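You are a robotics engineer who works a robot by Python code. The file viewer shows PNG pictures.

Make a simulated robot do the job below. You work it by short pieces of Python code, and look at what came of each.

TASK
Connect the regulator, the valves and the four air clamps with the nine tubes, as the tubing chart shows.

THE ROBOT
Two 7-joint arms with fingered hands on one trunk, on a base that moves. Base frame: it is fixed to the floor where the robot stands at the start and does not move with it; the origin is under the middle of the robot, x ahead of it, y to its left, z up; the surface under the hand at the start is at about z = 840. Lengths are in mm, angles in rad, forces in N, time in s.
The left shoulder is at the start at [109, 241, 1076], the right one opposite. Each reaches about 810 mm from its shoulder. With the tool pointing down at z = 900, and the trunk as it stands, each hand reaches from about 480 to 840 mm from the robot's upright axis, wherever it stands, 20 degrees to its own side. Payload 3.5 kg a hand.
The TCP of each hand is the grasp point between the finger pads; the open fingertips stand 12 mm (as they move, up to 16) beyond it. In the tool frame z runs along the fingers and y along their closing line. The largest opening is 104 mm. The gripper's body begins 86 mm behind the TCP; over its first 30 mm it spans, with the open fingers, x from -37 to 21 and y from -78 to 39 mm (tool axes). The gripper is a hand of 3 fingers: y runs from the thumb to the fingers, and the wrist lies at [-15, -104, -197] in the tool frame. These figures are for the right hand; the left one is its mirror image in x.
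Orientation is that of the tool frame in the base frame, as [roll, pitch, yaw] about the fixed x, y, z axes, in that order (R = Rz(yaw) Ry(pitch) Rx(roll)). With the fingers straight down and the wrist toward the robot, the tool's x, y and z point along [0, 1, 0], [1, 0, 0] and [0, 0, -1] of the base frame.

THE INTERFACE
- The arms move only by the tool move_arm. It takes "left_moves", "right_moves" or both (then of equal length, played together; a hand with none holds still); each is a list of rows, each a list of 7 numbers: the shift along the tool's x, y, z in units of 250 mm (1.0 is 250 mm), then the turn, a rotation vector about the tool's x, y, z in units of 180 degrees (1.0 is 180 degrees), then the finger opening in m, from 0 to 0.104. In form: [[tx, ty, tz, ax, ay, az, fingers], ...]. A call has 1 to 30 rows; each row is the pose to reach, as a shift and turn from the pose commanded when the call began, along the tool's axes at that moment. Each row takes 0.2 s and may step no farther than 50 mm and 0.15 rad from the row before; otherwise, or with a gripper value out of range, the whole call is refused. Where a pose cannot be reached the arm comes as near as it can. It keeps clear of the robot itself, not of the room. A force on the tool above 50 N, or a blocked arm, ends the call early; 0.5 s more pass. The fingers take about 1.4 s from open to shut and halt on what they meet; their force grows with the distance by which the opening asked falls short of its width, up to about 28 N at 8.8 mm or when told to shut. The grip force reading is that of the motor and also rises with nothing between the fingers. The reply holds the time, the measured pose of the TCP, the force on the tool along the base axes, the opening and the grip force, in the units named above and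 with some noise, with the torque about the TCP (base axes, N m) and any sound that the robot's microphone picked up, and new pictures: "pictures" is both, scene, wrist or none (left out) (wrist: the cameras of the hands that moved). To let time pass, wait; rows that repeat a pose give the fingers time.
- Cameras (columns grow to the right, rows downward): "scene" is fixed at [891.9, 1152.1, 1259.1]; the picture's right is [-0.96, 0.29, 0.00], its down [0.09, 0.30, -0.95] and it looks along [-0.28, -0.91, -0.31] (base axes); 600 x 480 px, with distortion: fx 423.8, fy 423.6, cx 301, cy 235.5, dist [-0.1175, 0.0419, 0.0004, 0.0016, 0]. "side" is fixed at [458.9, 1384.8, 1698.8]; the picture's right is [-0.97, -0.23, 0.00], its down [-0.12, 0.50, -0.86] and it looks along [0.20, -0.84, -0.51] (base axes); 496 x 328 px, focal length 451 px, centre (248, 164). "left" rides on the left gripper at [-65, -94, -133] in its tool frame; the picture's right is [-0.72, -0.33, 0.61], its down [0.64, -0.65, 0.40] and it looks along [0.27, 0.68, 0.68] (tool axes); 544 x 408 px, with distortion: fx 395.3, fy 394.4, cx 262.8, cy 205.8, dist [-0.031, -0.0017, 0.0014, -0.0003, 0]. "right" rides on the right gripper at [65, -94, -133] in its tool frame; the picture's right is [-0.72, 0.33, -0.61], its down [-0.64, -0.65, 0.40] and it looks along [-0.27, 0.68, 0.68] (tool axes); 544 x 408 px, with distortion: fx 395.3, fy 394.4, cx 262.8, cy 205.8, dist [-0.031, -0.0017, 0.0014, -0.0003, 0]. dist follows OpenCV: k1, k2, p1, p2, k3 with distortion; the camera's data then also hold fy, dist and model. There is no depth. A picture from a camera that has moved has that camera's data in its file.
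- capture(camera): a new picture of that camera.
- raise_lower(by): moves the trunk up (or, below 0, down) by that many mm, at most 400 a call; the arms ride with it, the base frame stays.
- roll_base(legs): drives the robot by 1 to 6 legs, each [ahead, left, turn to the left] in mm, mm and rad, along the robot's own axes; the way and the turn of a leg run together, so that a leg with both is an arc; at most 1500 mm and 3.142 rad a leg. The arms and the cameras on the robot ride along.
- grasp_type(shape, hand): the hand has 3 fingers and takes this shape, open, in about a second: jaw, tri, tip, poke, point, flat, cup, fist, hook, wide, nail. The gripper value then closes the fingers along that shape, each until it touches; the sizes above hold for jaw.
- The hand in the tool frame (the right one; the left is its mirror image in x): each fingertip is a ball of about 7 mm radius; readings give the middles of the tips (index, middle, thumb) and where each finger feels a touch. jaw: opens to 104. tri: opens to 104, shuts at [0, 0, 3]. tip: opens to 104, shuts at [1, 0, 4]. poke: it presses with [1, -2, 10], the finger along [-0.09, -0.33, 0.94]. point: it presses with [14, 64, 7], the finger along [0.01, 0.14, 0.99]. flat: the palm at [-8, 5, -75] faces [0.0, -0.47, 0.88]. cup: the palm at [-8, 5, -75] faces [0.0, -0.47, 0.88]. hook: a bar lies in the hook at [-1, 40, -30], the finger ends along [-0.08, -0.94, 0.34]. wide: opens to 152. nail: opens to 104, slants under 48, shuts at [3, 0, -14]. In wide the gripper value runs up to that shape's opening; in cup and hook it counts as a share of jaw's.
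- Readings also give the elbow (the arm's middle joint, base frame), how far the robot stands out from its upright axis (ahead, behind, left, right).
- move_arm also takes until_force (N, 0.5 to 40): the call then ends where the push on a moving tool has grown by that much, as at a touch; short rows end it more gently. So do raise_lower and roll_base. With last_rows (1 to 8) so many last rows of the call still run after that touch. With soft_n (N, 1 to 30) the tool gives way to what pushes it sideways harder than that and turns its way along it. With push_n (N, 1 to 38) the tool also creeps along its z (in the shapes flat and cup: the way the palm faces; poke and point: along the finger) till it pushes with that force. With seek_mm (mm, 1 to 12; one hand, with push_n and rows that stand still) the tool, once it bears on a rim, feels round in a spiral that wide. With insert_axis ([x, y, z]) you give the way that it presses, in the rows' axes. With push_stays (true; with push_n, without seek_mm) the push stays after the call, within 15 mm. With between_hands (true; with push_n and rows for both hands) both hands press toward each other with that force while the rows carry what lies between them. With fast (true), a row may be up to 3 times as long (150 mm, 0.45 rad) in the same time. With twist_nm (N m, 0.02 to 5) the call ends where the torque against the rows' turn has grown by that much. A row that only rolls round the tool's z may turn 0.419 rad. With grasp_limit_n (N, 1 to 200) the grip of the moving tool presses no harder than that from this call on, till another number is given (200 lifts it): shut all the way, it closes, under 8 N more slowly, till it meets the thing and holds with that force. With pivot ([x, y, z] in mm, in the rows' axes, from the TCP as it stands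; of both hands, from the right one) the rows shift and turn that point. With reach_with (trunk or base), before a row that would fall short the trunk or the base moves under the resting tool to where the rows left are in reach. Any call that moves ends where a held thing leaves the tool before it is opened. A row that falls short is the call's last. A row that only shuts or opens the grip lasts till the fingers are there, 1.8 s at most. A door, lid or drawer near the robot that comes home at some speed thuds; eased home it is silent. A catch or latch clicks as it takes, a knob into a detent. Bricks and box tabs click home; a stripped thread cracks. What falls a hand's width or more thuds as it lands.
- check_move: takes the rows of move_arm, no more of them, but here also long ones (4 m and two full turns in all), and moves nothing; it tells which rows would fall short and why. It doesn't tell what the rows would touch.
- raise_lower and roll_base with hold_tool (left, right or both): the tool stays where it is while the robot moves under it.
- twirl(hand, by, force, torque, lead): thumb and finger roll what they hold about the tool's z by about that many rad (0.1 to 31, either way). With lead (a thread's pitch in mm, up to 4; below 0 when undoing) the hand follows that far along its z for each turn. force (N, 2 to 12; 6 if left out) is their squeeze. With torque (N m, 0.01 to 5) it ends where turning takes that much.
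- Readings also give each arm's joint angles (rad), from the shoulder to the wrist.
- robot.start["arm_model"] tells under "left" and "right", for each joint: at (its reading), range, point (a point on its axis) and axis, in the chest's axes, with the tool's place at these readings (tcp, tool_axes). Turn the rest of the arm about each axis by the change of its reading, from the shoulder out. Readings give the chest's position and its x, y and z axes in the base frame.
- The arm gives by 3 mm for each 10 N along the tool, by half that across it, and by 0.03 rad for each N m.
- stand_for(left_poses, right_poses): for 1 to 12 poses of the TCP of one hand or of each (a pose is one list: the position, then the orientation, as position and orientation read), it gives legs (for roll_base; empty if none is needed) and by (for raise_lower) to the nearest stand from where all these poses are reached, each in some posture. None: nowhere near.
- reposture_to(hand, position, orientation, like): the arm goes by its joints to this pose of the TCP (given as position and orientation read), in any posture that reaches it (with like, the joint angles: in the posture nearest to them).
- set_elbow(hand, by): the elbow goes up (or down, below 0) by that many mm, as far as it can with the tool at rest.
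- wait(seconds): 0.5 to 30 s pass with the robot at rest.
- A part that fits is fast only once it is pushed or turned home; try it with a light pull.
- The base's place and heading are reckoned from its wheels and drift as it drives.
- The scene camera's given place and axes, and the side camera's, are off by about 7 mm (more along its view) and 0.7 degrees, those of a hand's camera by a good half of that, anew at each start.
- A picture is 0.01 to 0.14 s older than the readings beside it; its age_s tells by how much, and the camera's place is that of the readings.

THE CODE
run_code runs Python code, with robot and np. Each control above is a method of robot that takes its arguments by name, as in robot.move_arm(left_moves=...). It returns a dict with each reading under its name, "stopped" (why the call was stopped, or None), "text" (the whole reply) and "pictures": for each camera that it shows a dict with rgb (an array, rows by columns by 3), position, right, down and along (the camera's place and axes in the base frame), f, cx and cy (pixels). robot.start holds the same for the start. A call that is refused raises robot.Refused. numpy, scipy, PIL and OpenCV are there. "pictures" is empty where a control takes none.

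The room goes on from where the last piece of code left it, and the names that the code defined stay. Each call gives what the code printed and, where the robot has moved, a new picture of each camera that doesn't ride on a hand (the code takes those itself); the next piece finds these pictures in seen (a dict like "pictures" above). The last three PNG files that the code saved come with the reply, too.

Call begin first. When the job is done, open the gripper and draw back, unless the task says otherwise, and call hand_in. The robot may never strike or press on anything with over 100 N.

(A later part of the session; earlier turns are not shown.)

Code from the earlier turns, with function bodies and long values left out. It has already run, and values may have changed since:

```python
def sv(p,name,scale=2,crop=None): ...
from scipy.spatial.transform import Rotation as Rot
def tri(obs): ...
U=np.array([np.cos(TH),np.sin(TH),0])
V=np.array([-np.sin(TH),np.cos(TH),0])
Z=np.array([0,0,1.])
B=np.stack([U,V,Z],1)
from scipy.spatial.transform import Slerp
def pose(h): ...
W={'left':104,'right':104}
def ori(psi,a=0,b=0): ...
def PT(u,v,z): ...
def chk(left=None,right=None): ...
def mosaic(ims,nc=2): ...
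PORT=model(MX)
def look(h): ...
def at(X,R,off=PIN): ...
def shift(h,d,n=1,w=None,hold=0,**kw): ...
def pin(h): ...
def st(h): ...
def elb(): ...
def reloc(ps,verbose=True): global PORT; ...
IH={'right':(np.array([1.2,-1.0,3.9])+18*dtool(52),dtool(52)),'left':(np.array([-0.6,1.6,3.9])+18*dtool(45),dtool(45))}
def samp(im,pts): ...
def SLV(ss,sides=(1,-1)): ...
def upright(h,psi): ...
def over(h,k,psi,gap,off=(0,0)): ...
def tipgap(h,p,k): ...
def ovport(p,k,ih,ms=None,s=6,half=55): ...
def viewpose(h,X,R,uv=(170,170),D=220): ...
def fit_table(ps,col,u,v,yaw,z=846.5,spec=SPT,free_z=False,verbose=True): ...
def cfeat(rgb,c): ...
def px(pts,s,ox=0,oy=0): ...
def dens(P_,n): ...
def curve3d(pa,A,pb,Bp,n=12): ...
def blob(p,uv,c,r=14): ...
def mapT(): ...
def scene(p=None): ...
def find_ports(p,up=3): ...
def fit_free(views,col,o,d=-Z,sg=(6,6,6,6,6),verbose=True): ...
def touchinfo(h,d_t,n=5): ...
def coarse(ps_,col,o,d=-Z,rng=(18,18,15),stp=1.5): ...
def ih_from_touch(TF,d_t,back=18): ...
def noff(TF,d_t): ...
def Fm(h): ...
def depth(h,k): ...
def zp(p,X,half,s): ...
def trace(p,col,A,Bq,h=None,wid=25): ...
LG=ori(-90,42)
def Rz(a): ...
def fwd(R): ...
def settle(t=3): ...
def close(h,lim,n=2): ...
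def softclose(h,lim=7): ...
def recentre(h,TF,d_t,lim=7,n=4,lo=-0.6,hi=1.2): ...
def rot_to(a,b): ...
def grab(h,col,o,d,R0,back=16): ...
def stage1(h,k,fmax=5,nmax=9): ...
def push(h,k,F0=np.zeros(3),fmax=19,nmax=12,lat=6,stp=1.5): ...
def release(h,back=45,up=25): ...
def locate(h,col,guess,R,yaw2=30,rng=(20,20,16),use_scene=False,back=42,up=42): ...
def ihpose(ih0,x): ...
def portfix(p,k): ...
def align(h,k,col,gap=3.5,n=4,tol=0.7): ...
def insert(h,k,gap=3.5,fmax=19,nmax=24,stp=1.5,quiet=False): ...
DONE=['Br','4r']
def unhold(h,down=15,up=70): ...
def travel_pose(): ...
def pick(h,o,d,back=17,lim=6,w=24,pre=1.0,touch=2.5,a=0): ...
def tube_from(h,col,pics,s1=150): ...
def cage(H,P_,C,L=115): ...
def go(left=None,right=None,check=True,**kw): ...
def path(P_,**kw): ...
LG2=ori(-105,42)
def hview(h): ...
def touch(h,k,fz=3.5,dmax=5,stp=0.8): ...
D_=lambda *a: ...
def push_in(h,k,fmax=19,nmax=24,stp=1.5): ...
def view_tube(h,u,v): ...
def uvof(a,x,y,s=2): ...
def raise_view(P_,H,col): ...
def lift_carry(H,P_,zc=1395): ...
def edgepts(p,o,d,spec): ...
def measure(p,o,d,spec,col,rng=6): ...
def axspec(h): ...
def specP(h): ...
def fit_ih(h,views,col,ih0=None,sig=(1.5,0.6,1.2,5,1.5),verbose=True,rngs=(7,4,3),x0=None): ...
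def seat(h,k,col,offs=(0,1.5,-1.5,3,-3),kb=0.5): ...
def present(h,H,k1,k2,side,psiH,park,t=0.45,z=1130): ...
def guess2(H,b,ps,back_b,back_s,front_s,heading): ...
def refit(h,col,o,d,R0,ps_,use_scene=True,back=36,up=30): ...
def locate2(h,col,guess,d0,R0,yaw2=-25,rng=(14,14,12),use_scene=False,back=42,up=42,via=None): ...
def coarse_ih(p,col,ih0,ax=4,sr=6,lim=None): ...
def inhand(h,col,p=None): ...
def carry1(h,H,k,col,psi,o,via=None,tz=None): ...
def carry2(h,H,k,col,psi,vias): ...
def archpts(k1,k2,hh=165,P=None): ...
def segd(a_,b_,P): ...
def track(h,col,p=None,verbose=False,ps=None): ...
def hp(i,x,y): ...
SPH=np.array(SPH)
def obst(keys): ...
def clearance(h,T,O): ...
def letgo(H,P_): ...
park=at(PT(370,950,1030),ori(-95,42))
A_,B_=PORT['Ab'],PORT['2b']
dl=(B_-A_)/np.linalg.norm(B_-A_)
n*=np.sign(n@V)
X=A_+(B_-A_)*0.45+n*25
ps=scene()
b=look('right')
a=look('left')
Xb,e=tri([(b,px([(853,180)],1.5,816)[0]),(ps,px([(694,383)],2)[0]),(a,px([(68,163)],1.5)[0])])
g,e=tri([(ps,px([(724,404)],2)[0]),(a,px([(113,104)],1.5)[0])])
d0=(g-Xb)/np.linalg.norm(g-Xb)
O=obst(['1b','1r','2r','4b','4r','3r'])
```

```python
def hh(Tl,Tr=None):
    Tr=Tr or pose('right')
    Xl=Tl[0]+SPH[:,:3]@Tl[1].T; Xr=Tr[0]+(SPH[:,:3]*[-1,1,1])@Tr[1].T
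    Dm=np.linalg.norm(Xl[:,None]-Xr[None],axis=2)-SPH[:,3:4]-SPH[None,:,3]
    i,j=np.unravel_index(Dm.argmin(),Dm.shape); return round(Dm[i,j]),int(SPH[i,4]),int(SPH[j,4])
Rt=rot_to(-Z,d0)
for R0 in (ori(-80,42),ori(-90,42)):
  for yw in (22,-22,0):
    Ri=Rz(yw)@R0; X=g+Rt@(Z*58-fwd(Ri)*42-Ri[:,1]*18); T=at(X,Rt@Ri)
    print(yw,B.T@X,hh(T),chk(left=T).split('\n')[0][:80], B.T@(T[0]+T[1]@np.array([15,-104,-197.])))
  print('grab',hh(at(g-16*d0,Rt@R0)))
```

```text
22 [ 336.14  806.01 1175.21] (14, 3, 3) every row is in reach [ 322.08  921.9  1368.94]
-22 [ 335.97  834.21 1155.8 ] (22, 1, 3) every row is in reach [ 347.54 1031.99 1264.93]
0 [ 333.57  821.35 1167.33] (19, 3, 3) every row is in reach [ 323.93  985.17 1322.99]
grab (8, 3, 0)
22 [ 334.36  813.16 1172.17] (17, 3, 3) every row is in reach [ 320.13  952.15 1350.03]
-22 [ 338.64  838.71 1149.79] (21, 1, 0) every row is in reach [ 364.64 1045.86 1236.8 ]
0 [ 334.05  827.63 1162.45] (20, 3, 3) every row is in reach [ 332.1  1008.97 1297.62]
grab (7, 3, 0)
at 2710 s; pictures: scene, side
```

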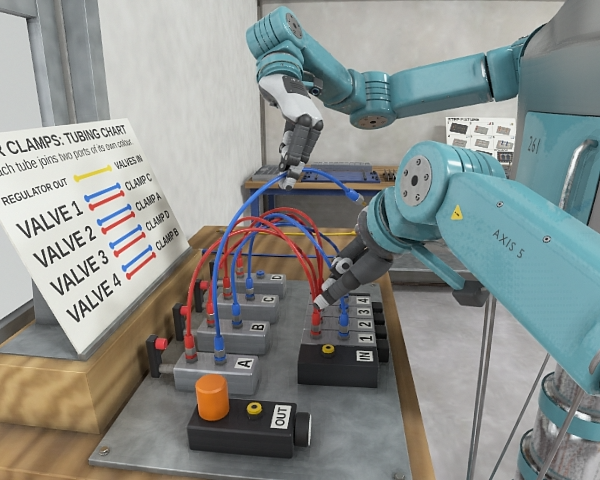

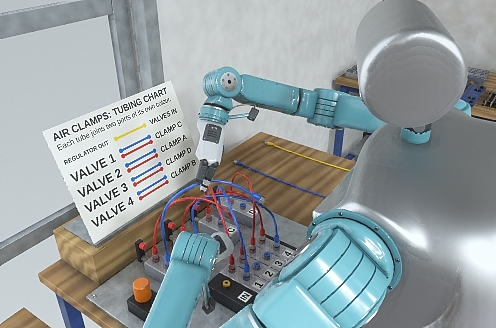

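```python
print(SPH)
XH=B@pin('right')
for psiH in (116,126,136):
  for al in (-15,-5,5):
    for bl in (0,):
        Tr=at(XH,ori(psiH,al,bl)); print(psiH,al,bl,[hh(at(g-16*d0,Rt@ori(ps_i,42)),Tr) for ps_i in (-80,-90)],chk(right=Tr).split('\n')[0][:60])
```

```text
[[  -1.    10.     4.     7.     0. ]
 [  -1.    11.6    1.     7.     0. ]
 [  -1.    13.2   -2.     7.     0. ]
 [  -1.    14.8   -5.     7.     0. ]
 [  -1.    16.4   -8.     7.     0. ]
 [  -1.    18.   -11.     7.     0. ]
 [  -1.    18.   -11.     7.     0. ]
 [  -1.6   20.   -15.4    7.3    0. ]
 [  -2.2   22.   -19.8    7.6    0. ]
 [  -2.8   24.   -24.2    7.9    0. ]
 [  -3.4   26.   -28.6    8.2    0. ]
 [  -4.    28.   -33.     8.5    0. ]
 [  -4.    28.   -33.     8.5    0. ]
 [  -5.2   27.8  -42.     8.8    0. ]
 [  -6.4   27.6  -51.     9.1    0. ]
 [  -7.6   27.4  -60.     9.4    0. ]
 [  -8.8   27.2  -69.     9.7    0. ]
 [ -10.    27.   -78.    10.     0. ]
 [  10.    -5.   -42.     7.     1. ]
 [  10.4    0.4  -39.8    7.3    1. ]
 [  10.8    5.8  -37.6    7.6    1. ]
 [  11.2   11.2  -35.4    7.9    1. ]
 [  11.6   16.6  -33.2    8.2    1. ]
 [  12.    22.   -31.     8.5    1. ]
 [  12.    22.   -31.     8.5    1. ]
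 [  11.8   23.4  -40.6    9.     1. ]
 [  11.6   24.8  -50.2    9.5    1. ]
 [  11.4   26.2  -59.8   10.     1. ]
 [  11.2   27.6  -69.4   10.5    1. ]
 [  11.    29.   -79.    11.     1. ]
 [  -1.   -12.     3.     7.     2. ]
 [  -0.6  -13.6   -1.2    7.2    2. ]
 [  -0.2  -15.2   -5.4    7.4    2. ]
 [   0.2  -16.8   -9.6    7.6    2. ]
 [   0.6  -18.4  -13.8    7.8    2. ]
 [   1.   -20.   -18.     8.     2. ]
 [   1.   -20.   -18.     8.     2. ]
 [   0.4  -21.6  -24.4    8.8    2. ]
 [  -0.2  -23.2  -30.8    9.6    2. ]
 [  -0.8  -24.8  -37.2   10.4    2. ]
 [  -1.4  -26.4  -43.6   11.2    2. ]
 [  -2.   -28.   -50.    12.     2. ]
 [  -2.   -28.   -50.    12.     2. ]
 [  -2.6  -29.4  -57.    13.2    2. ]
 [  -3.2  -30.8  -64.    14.4    2. ]
 [  -3.8  -32.2  -71.    15.6    2. ]
 [  -4.4  -33.6  -78.    16.8    2. ]
 [  -5.   -35.   -85.    18.     2. ]
 [   0.     8.   -95.    24.     3. ]
 [   1.     1.4 -101.    25.2    3. ]
 [   2.    -5.2 -107.    26.4    3. ]
 [   3.   -11.8 -113.    27.6    3. ]
 [   4.   -18.4 -119.    28.8    3. ]
 [   5.   -25.  -125.    30.     3. ]
 [   5.   -25.  -125.    30.     3. ]
 [   6.   -31.  -130.    30.     3. ]
 [   7.   -37.  -135.    30.     3. ]
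 [   8.   -43.  -140.    30.     3. ]
 [   9.   -49.  -145.    30.     3. ]
 [  10.   -55.  -150.    30.     3. ]
 [  10.   -55.  -150.    30.     3. ]
 [  11.   -64.8 -159.4   33.     3. ]
 [  12.   -74.6 -168.8   36.     3. ]
 [  13.   -84.4 -178.2   39.     3. ]
 [  14.   -94.2 -187.6   42.     3. ]
 [  15.  -104.  -197.    45.     3. ]]
116 -15 0 [(9, 3, 3), (8, 3, 0)] every row is in reach
116 -5 0 [(23, 3, 0), (21, 3, 0)] every row is in reach
116 5 0 [(36, 3, 0), (33, 3, 0)] every row is in reach
126 -15 0 [(8, 3, 0), (7, 3, 0)] every row is in reach
126 -5 0 [(20, 3, 0), (18, 3, 0)] every row is in reach
126 5 0 [(32, 3, 0), (29, 3, 0)] every row is in reach
136 -15 0 [(7, 3, 0), (7, 3, 0)] every row is in reach
136 -5 0 [(17, 3, 0), (17, 3, 0)] every row is in reach
136 5 0 [(28, 3, 0), (26, 3, 0)] every row is in reach
at 2710 s; pictures: scene, side
```

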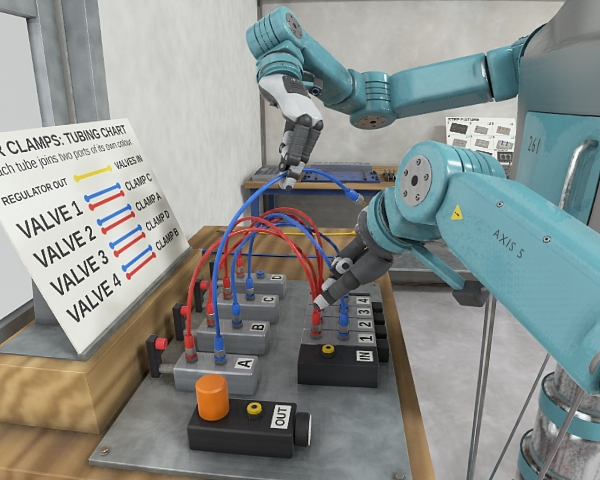

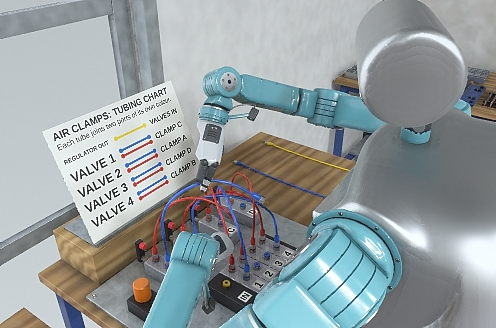

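```python
X=A_+(B_-A_)*0.41+n*25; X[2]=1140
go(right=at(X,ori(124,-3)),step=5,astep=0.04,until_force=2.5)
go(left=at(PT(350,930,1080),ori(-95,42)),step=10,until_force=3)
st('right'); elb(); settle(3)
ps=scene(); b=look('right'); a=look('left')
sv(ps,'s.png',2); sv(mosaic([a,b]),'h.png',1.5)
```

```text
right pin [ 441.27  870.7  1140.21] F [-0.24 -0.21  0.2 ] w 0.1 g 6.9 tips [[1.5, 4.7, 3.6], [-0.5, -4.2, 4.0]] touch None
elbows [ 142.97 1292.5  1143.6 ] [ 327.31  579.35 1265.1 ]
at 2719 s; pictures: scene, side, s.png, h.png
```

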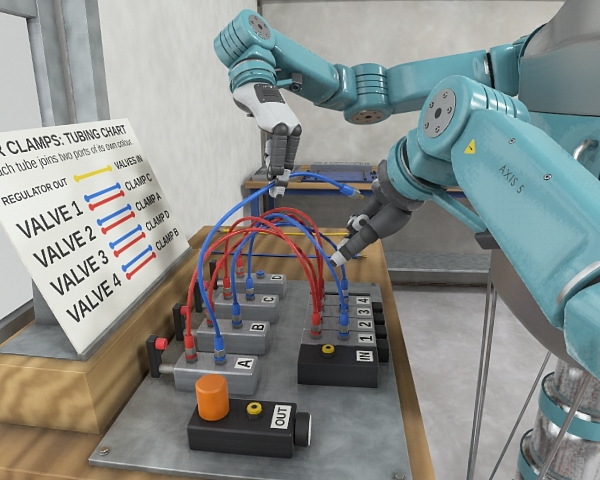

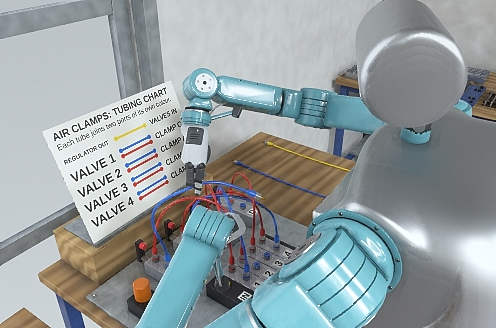

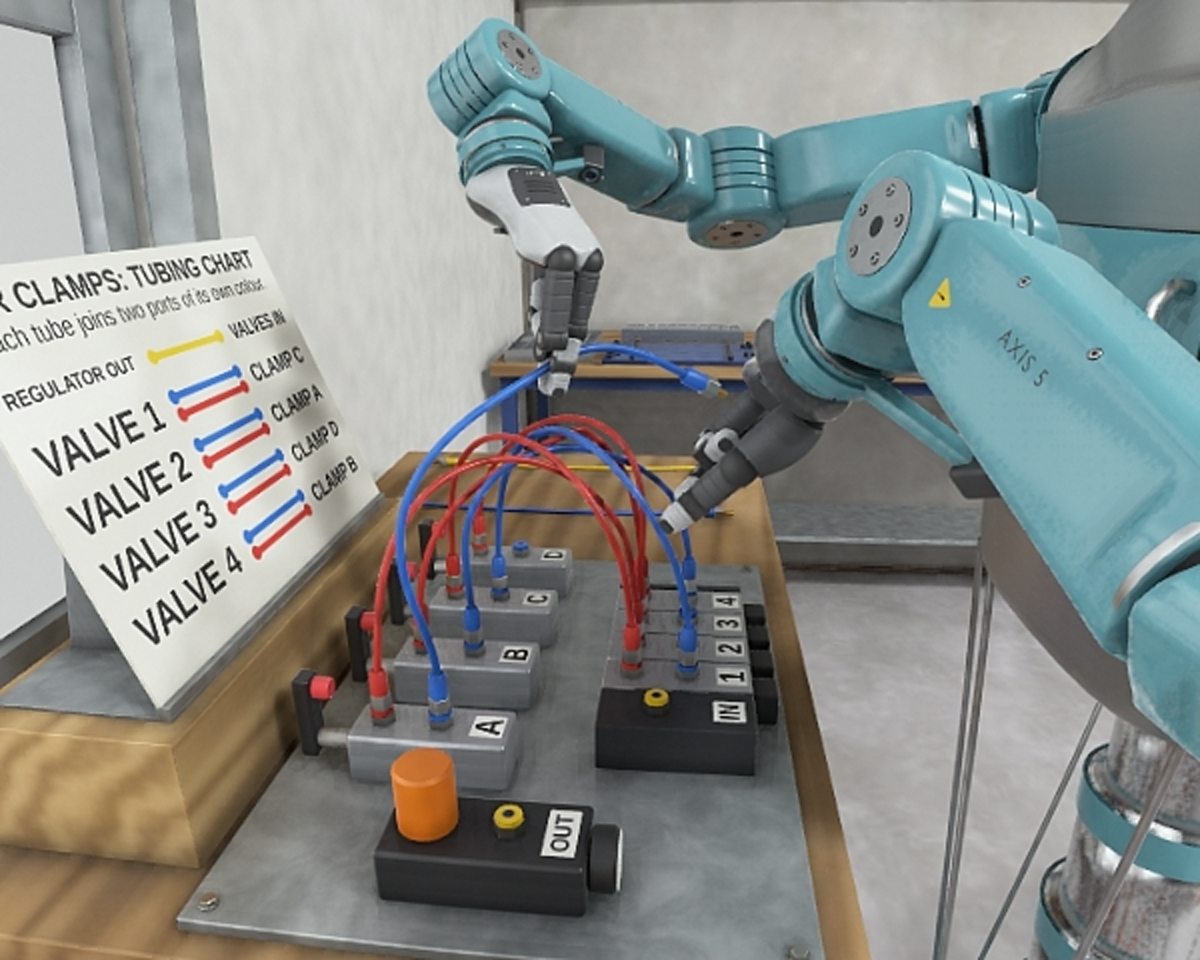

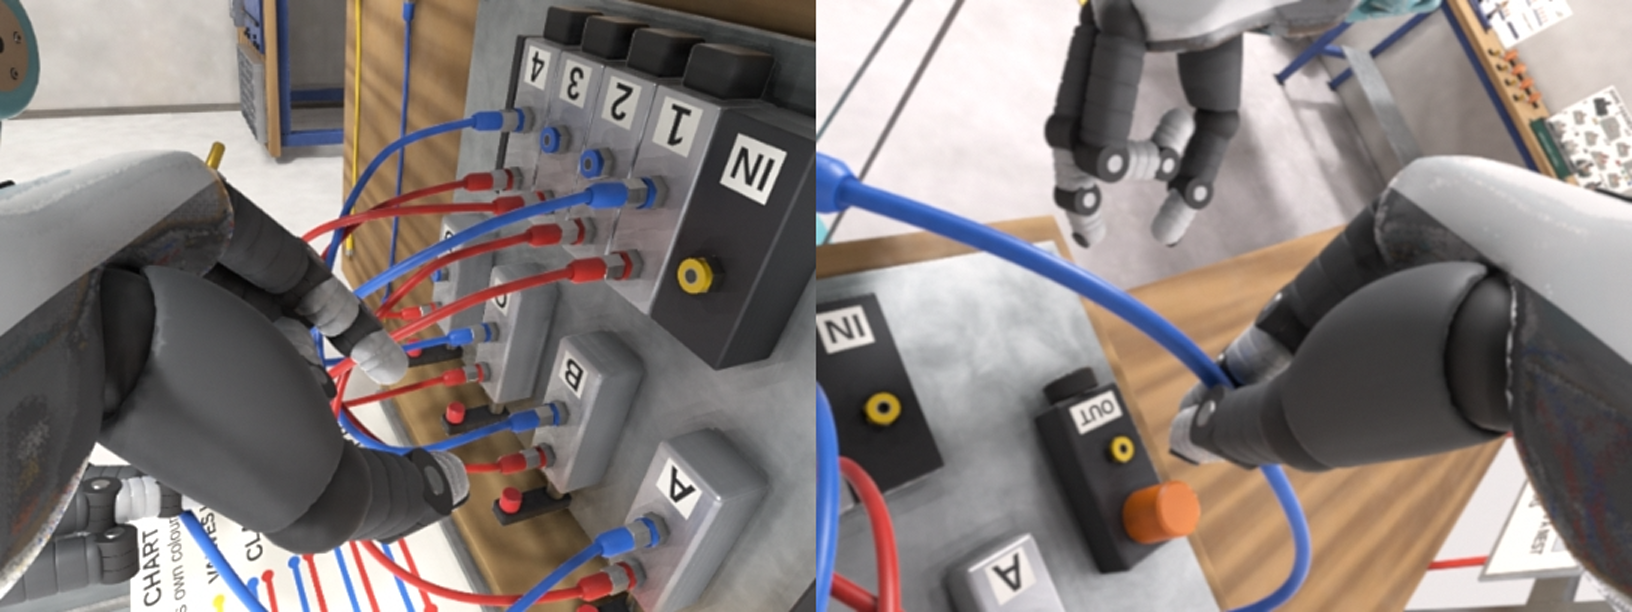

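```python
Xb,e=tri([(b,px([(842,190)],1.5,816)[0]),(ps,px([(683,375)],2)[0])]); print(B.T@Xb,e)
Xt,e=tri([(ps,px([(726,396)],2)[0]),(a,px([(219,145)],1.5)[0])]); print(B.T@Xt,e)
d0=(Xt-Xb)/np.linalg.norm(Xt-Xb); print(np.linalg.norm(Xt-Xb),B.T@d0); g=Xt-14*d0
Rt=rot_to(-Z,d0)
for al in (42,48,54):
    print(al,[(psi,hh(at(g-16*d0,Rt@ori(psi,al)))[0],chk(left=at(g-16*d0,Rt@ori(psi,al))).split('\n')[0][:5]) for psi in (-65,-75,-85,-95,-105)])
    print('   port',[(psi,clearance('left',at(PORT['2b']+Z*12,ori(psi,al)),O)[0],chk(left=at(PORT['2b']+Z*8,ori(psi,al))).split('\n')[0][:5]) for psi in (-65,-75,-85,-95)])
```

```text
[ 358.65  799.49 1132.95] [0.5498442362099577, 0.549844236209658]
[ 327.1   777.62 1113.05] [0.3189251933136095, 0.31892519331332814]
43.23407072492974 [-0.73 -0.51 -0.46]
42 [(-65, 10, 'every'), (-75, 12, 'every'), (-85, 11, 'every'), (-95, 12, 'every'), (-105, 14, 'every')]
   port [(-65, 21, 'every'), (-75, 18, 'every'), (-85, 15, 'every'), (-95, 10, 'every')]
48 [(-65, 23, 'every'), (-75, 25, 'every'), (-85, 24, 'every'), (-95, 25, 'every'), (-105, 27, 'every')]
   port [(-65, 21, 'every'), (-75, 19, 'every'), (-85, 15, 'every'), (-95, 11, 'every')]
54 [(-65, 37, 'every'), (-75, 38, 'every'), (-85, 38, 'every'), (-95, 38, 'every'), (-105, 40, 'every')]
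   port [(-65, 21, 'every'), (-75, 19, 'every'), (-85, 16, 'every'), (-95, 12, 'every')]
at 2719 s; pictures: scene, side
```

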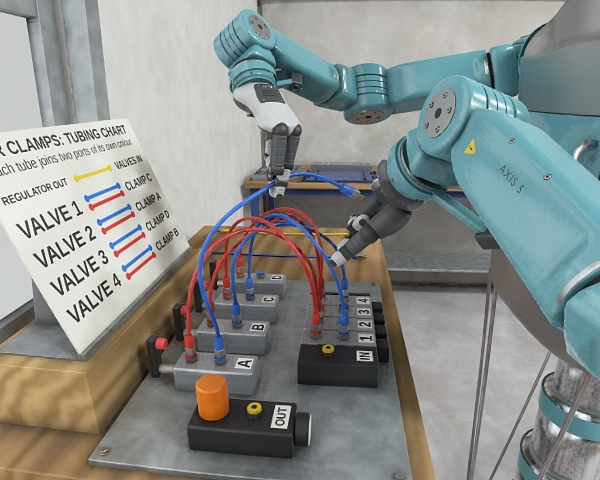

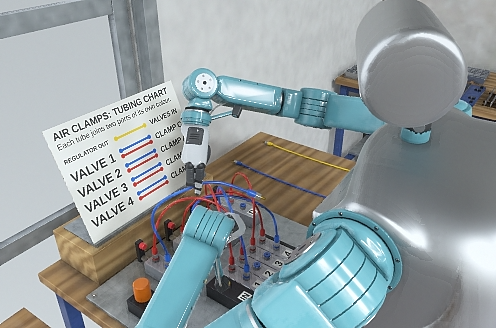

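```python
R0=ori(-85,46)
for yw in (-22,0):
    Ri=Rz(yw)@R0; X=g+Rt@(Z*58-fwd(Ri)*42-Ri[:,1]*18); T=at(X,Rt@Ri)
    print(yw,B.T@X,hh(T),chk(left=T).split('\n')[0][:80], B.T@(T[0]+T[1]@np.array([15,-104,-197.])))
go(left=at(PT(315,920,1150),ori(-95,25)),step=10,astep=0.07,until_force=3)
o,d,ps_=locate2('left','b',g,d0,R0,yaw2=-22,via=D_(-20,30,10))
print(B.T@o,B.T@d); elb(); sv(scene(),'s.png',2)
```

```text
-22 [ 350.    847.19 1156.73] (30, 1, 0) every row is in reach [ 362.5  1061.76 1227.15]
0 [ 348.44  836.78 1170.64] (28, 1, 3) every row is in reach [ 344.35 1024.17 1297.24]
coarse [ 335.32  782.7  1119.49] score 12.1
plug [ 337.1   780.47 1119.33] dir [-0.67 -0.57 -0.47] pts [32, 32] rms 0.53 sd [0.14 0.23 0.13 0.37 0.69]
[ 337.1   780.47 1119.33] [-0.67 -0.57 -0.47]
elbows [ 211.52 1220.01 1150.5 ] [ 327.31  579.35 1265.1 ]
at 2736 s; pictures: scene, side, o.png, s.png
```

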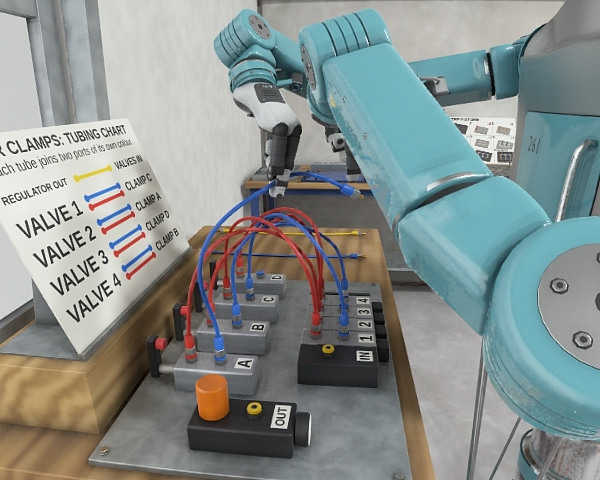

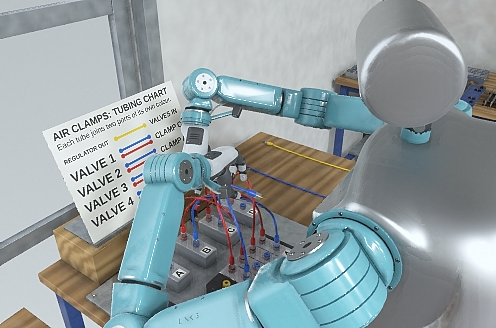

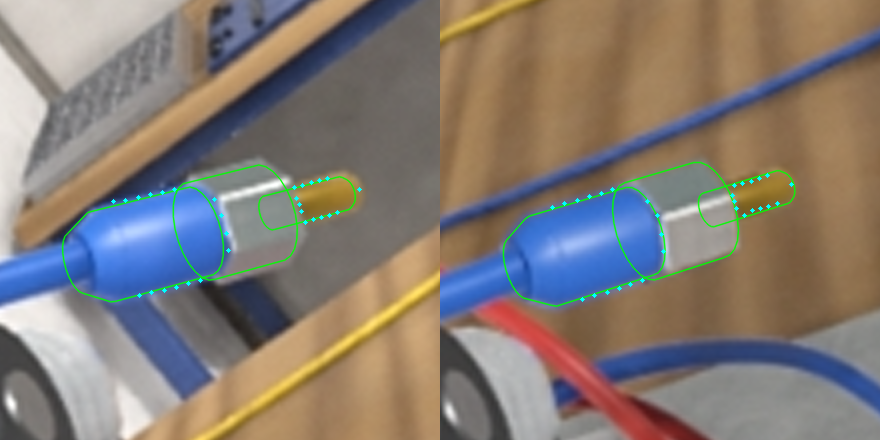

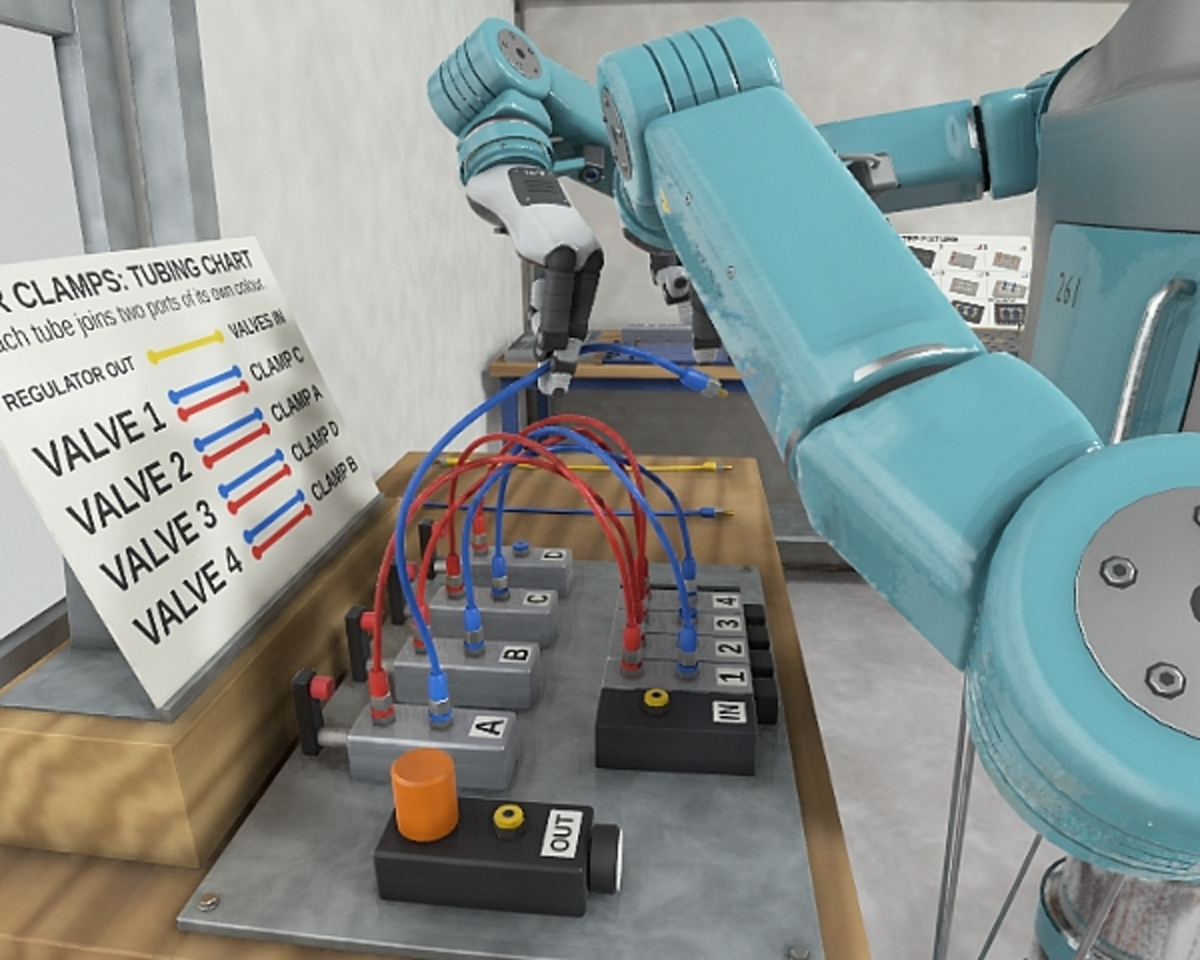

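```python
o,d,ps_=refit('left','b',o,d,R0,ps_,use_scene=False)
print(hh(at(o-16*d,rot_to(-Z,d)@R0)))
im=grab('left','b',o,d,R0); st('left'); st('right'); elb()
if im is not None: sv(im,'h.png',1)
sv(scene(),'s.png',2)
```

```text
plug [ 337.25  780.74 1119.52] dir [-0.68 -0.57 -0.47] pts [32, 31, 34] rms 0.55 sd [0.07 0.2  0.11 0.26 0.38]
(30, 3, 0)
touch [[-0.7, 6.8, 3.9], [-0.4, -5.8, 4.4]] tips [[-1.0, 11.9, 3.5], [-0.1, -12.4, 3.2]] | n of touch [ 0.24 -0.4 ] n of tips [0.7  0.28] gap 24.3 g 7.1
 offset -0.46
 in hand score 21.0 [-0.02 -0.   -1.66] yaw -1.9 d [-0.72 -0.03  0.69]
left pin [ 349.18  789.12 1126.74] F [-0.21  0.24 -0.5 ] w 7.7 g 10.1 tips [[-1.2, 10.7, 4.3], [-0.3, -10.5, 2.7]] touch [[-1.6, 7.3, 4.1], None, [-1.3, -5.7, 2.9]]
right pin [ 441.1   870.85 1140.31] F [-0.4  0.7  0.5] w 0.1 g 6.5 tips [[1.5, 4.7, 3.6], [-0.5, -4.2, 4.0]] touch None
elbows [ 195.47 1194.75 1113.5 ] [ 327.31  579.35 1265.1 ]
at 2755 s; pictures: scene, side, o.png, h.png, s.png
```

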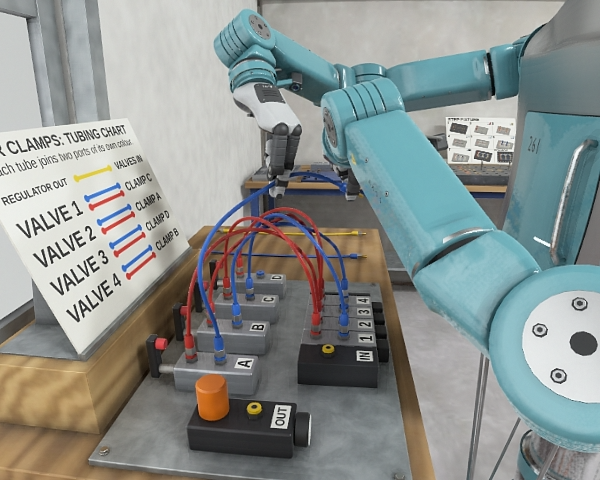

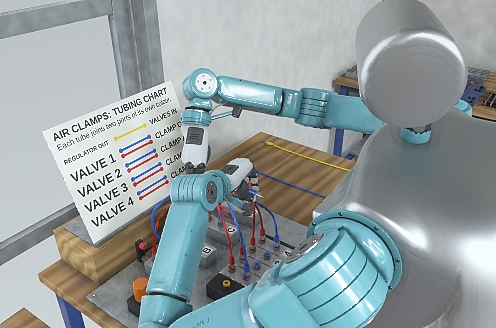

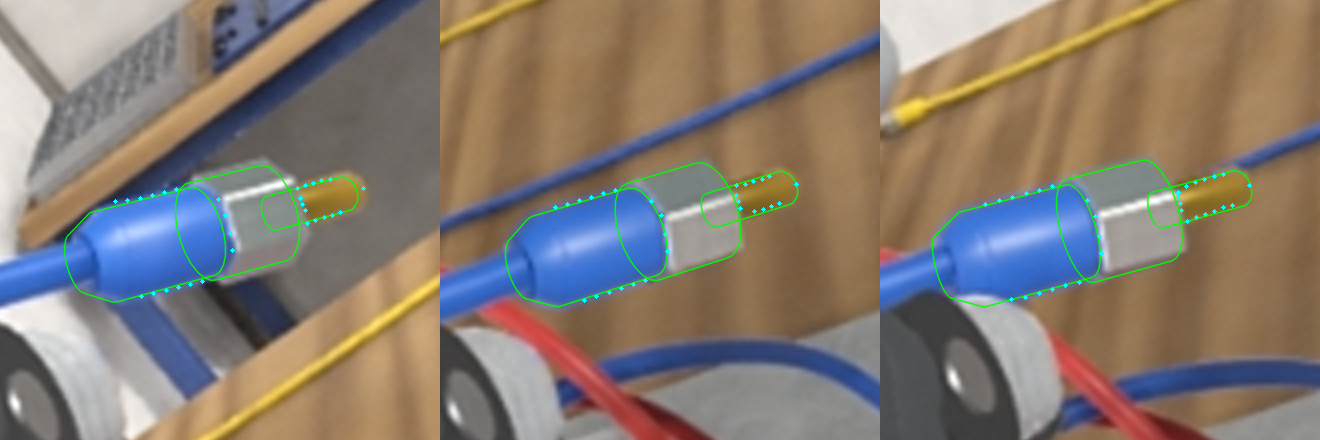

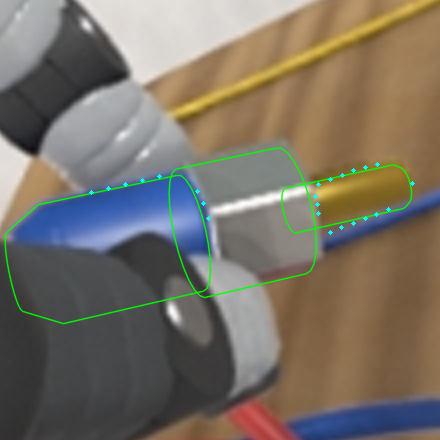

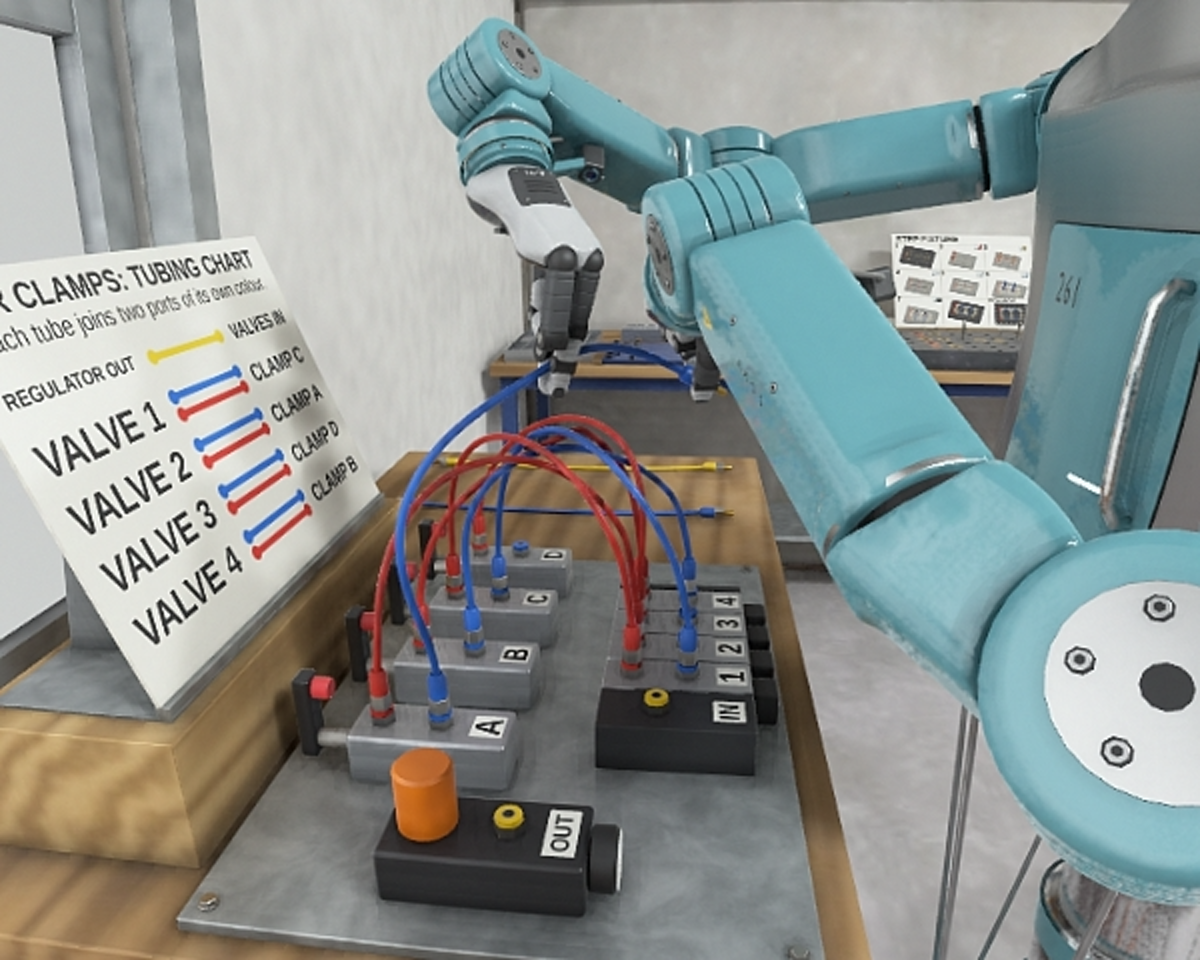

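```python
for gap,of in [(130,(-14,-6)),(80,(-12,-6)),(40,(-8,-4)),(9,(0,0))]:
    T=over('left','2b',-80,gap,of); print(gap,clearance('left',T,O),chk(left=T).split('\n')[0][:60])
carry2('left','right','2b','b',-80,[(130,(-14,-6)),(80,(-12,-6)),(40,(-8,-4))])
```

```text
130 (52, 'thumb', '1b') left hand would fall short: row 1 (row 1: the arm would meet
80 (35, 'thumb', '1b') every row is in reach
40 (26, 'thumb', '1b') every row is in reach
9 (18, 'thumb', '1b') every row is in reach
right pin [ 442.16  869.87 1134.31] F [ 0.7  0.4 -0.5] w 39.7 g 0.1 tips [[0.3, 27.0, 3.7], [-0.2, -28.0, 2.5]] touch None
piv -0.5 [21]
Traceback (most recent call last):
  File "code218", line 3, in <module>
    carry2('left','right','2b','b',-80,[(130,(-14,-6)),(80,(-12,-6)),(40,(-8,-4))])
    ~~~~~~^^^^^^^^^^^^^^^^^^^^^^^^^^^^^^^^^^^^^^^^^^^^^^^^^^^^^^^^^^^^^^^^^^^^^^^^^
  File "code168", line 5, in carry2
    go(**{h:over(h,k,psi,gap,of)},step=8 if gap>20 else 5,astep=0.05,until_force=3)
    ~~^^^^^^^^^^^^^^^^^^^^^^^^^^^^^^^^^^^^^^^^^^^^^^^^^^^^^^^^^^^^^^^^^^^^^^^^^^^^^
  File "code100", line 7, in go
    if not t.startswith('every'): raise RuntimeError(t)
                                  ^^^^^^^^^^^^^^^^^^^^^
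RuntimeError: left hand would fall short: row 1 (row 1: the arm would meet the robot's body; short by 4.0 mm and 0.052 rad; the last pose is in reach with the trunk moved by 50.0 mm; with reach_with the robot looks for a place from which the rows are in reach)
at 2761 s; pictures: scene, side
```

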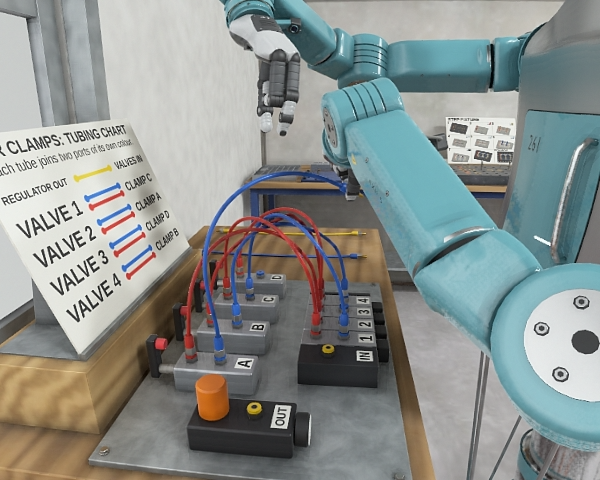

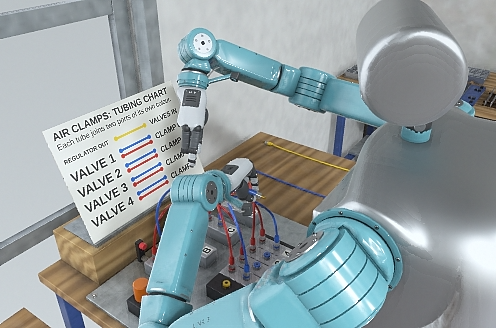

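```python
T0=pose('left'); T1=over('left','2b',-85,80,(-10,-6))
sl=Slerp([0,1],Rot.from_matrix([T0[1],T1[1]]))
Ts=[(T0[0]*(1-t)+T1[0]*t,sl(t).as_matrix()) for t in np.linspace(0.1,1,10)]
print([clearance('left',T,O)[0] for T in Ts]); print(chk(left=Ts+[over('left','2b',-82,40,(-8,-4)),over('left','2b',-80,9),over('left','2b',-80,-24)]))
```

```text
[69, 61, 55, 49, 43, 39, 36, 34, 33, 33]
every row is in reach
left fingertips at the last pose, as now bent (base frame): [[617.0, 567.0, 906.0], [583.0, 590.0, 956.0], [622.0, 588.0, 907.0]]
at 2761 s; pictures: scene, side
```

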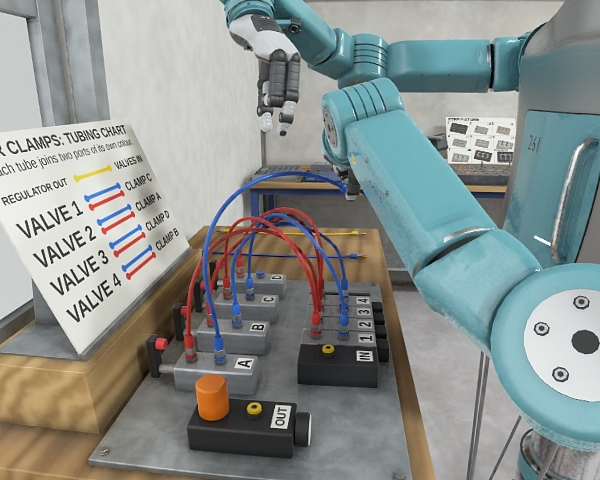

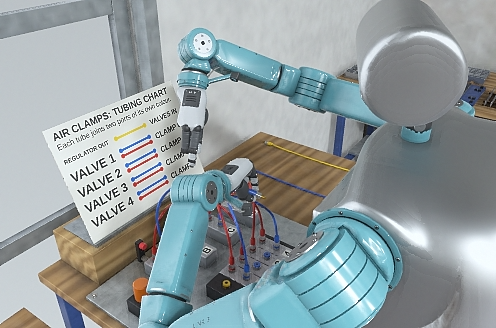

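```python
def descend(h,k,col,wps):
    for psi,gap,of in wps:
        p,m=track(h,col); print('piv',p['piv'],p['npts'])
        r=go(**{h:over(h,k,psi,gap,of)},step=8 if gap>20 else 5,astep=0.05,until_force=3)
        if r['stopped']: break
    p,m=track(h,col); print('piv',p['piv'],p['npts']); st(h); elb()
    sv(ovport(p,k,IH[h],m[0],6,70),'o.png',1); sv(p,'h.png',1.5); sv(scene(),'s.png',2)
descend('left','2b','b',[(-85,80,(-10,-6)),(-82,40,(-8,-4)),(-80,9,(0,0))])
```

```text
piv -0.5 [22]
piv -4.9 [25]
piv -5.1 [26]
piv -2.5 [26]
left pin [353.51 770.47 938.61] F [ 0.15 -0.37  0.2 ] w 9.1 g 10.2 tips [[-1.2, 10.7, 4.3], [0.4, -11.9, 3.1]] touch [[-0.6, 7.1, 3.6], None, [-1.1, -7.5, 3.4]]
elbows [ 145.56 1128.4  1062.2 ] [ 333.35  593.77 1314.2 ]
at 2772 s; pictures: scene, side, o.png, h.png, s.png
```

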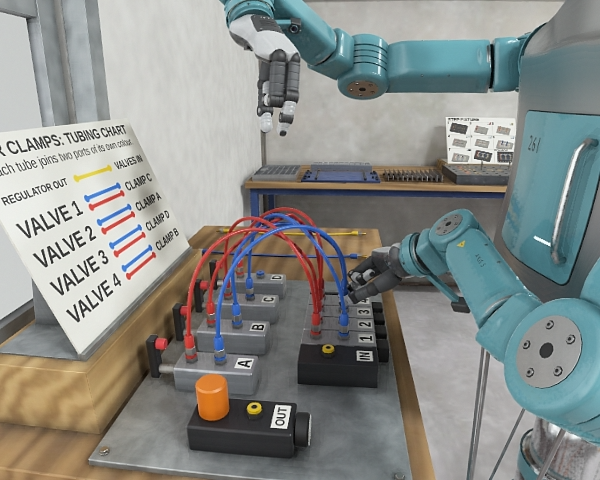

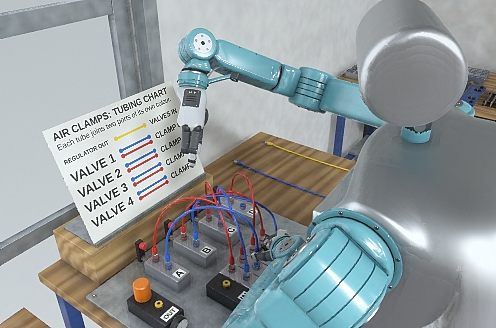

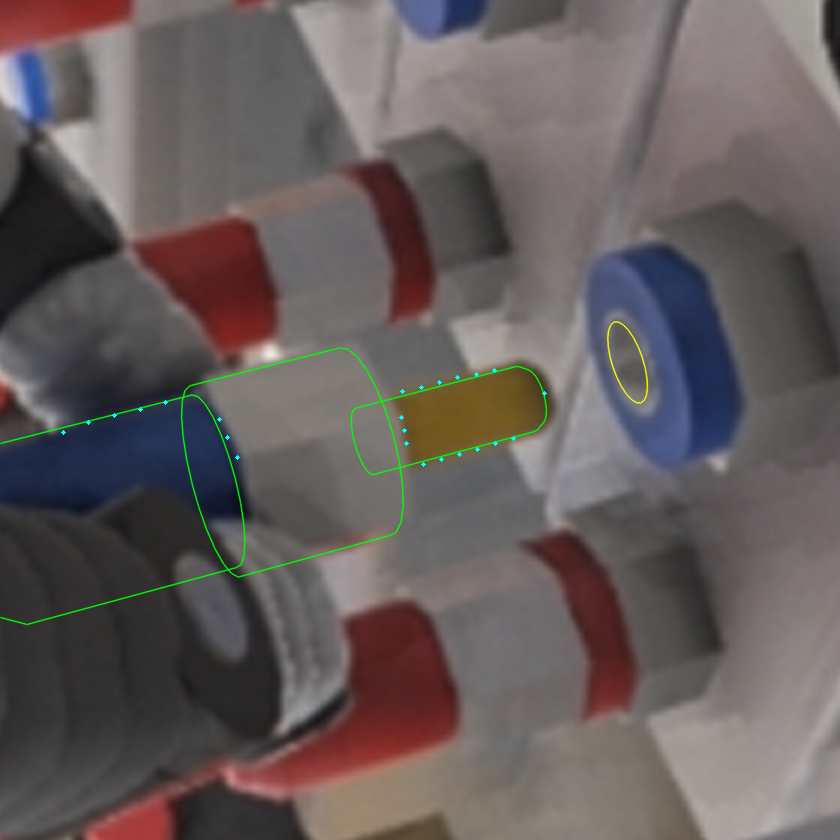

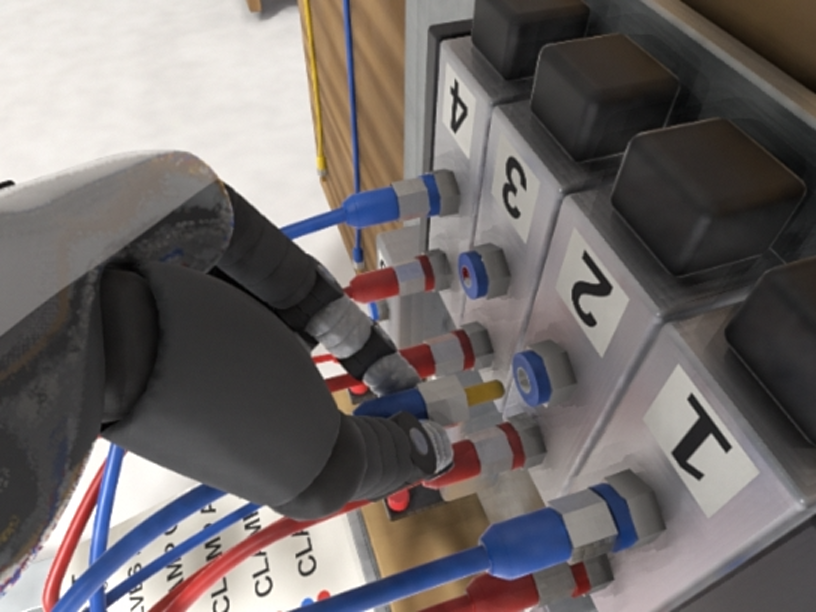

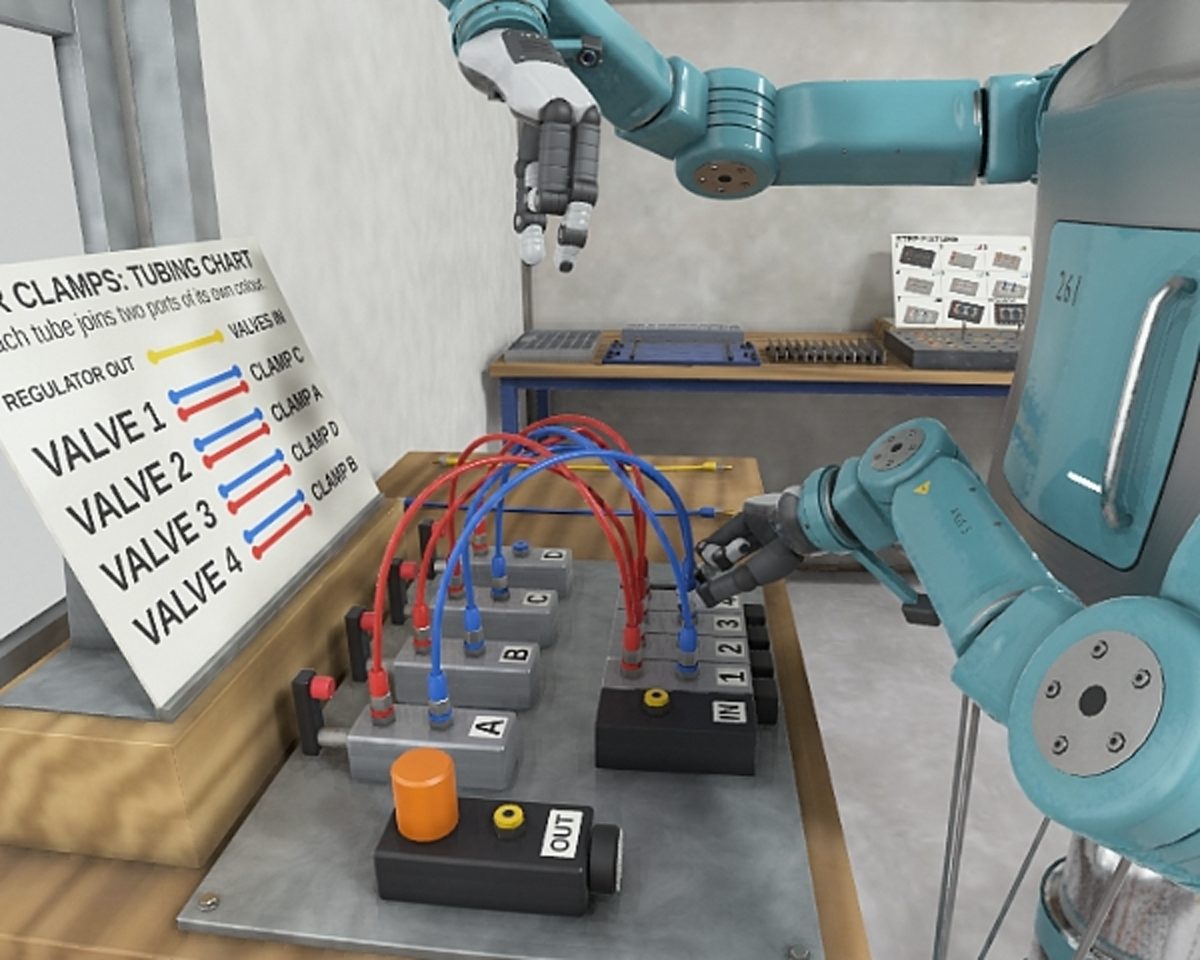

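```python
go(left=over('left','2b',-80,8),step=4,astep=0.04)
p,m=track('left','b'); print(p['piv'],p['npts'])
why=seat('left','2b','b'); st('left')
```

```text
-2.7 [26]
 align err [-0.57 -0.42 -3.28] dl [0. 0. 0.] [] axis [-0.01  0.02] piv -2.9 [26]
 align err [-0.7  -1.2  -0.91] dl [0. 0. 0.] [] axis [-0.01  0.02] piv -2.8 [26]
 align err [0.49 0.07 0.17] dl [0. 0. 0.] [] axis [-0.    0.02] piv -2.4 [26]
 tip y 0.1 toward camera -0.1 hv [ 0.91 -0.42]
>> heard: snap
c2.5 d-1.4 F(0.3,-0.5,-0.4) | c4.0 d0.0 F(-0.2,-0.3,0.1) | c5.5 d1.1 F(0.2,-0.2,0.5) | c7.0 d2.4 F(-0.0,0.2,1.0) | c8.5 d3.9 F(0.1,0.2,2.5) | c10.0 d3.9 F(0.6,0.3,3.8) | c11.5 d6.1 F(0.6,0.2,3.7) | c13.0 d7.4 F(0.6,0.2,2.6) | c14.5 d8.2 F(0.7,0.4,4.1) | c16.0 d9.1 F(0.4,0.4,5.7) | c17.5 d9.6 F(0.5,-0.0,7.4) | c19.0 d11.5 F(0.4,1.5,9.6) | c20.5 d12.0 F(0.4,1.2,10.2) | c22.0 d11.8 F(-0.3,1.4,12.8) | c23.5 d14.8 F(-0.1,0.0,9.2) | c25.0 d15.0 F(0.3,-0.2,10.2)
-> snap end [-0.07 -0.98] lat [0.22 1.63]
left pin [352.25 770.63 916.59] F [-0.04  0.09 10.8 ] w 7.4 g 9.6 tips [[-1.1, 11.7, 4.4], [0.2, -11.5, 3.2]] touch [[-1.1, 6.5, 4.8], None, [-1.0, -7.1, 3.4]]
at 2793 s; pictures: scene, side, o.png
```

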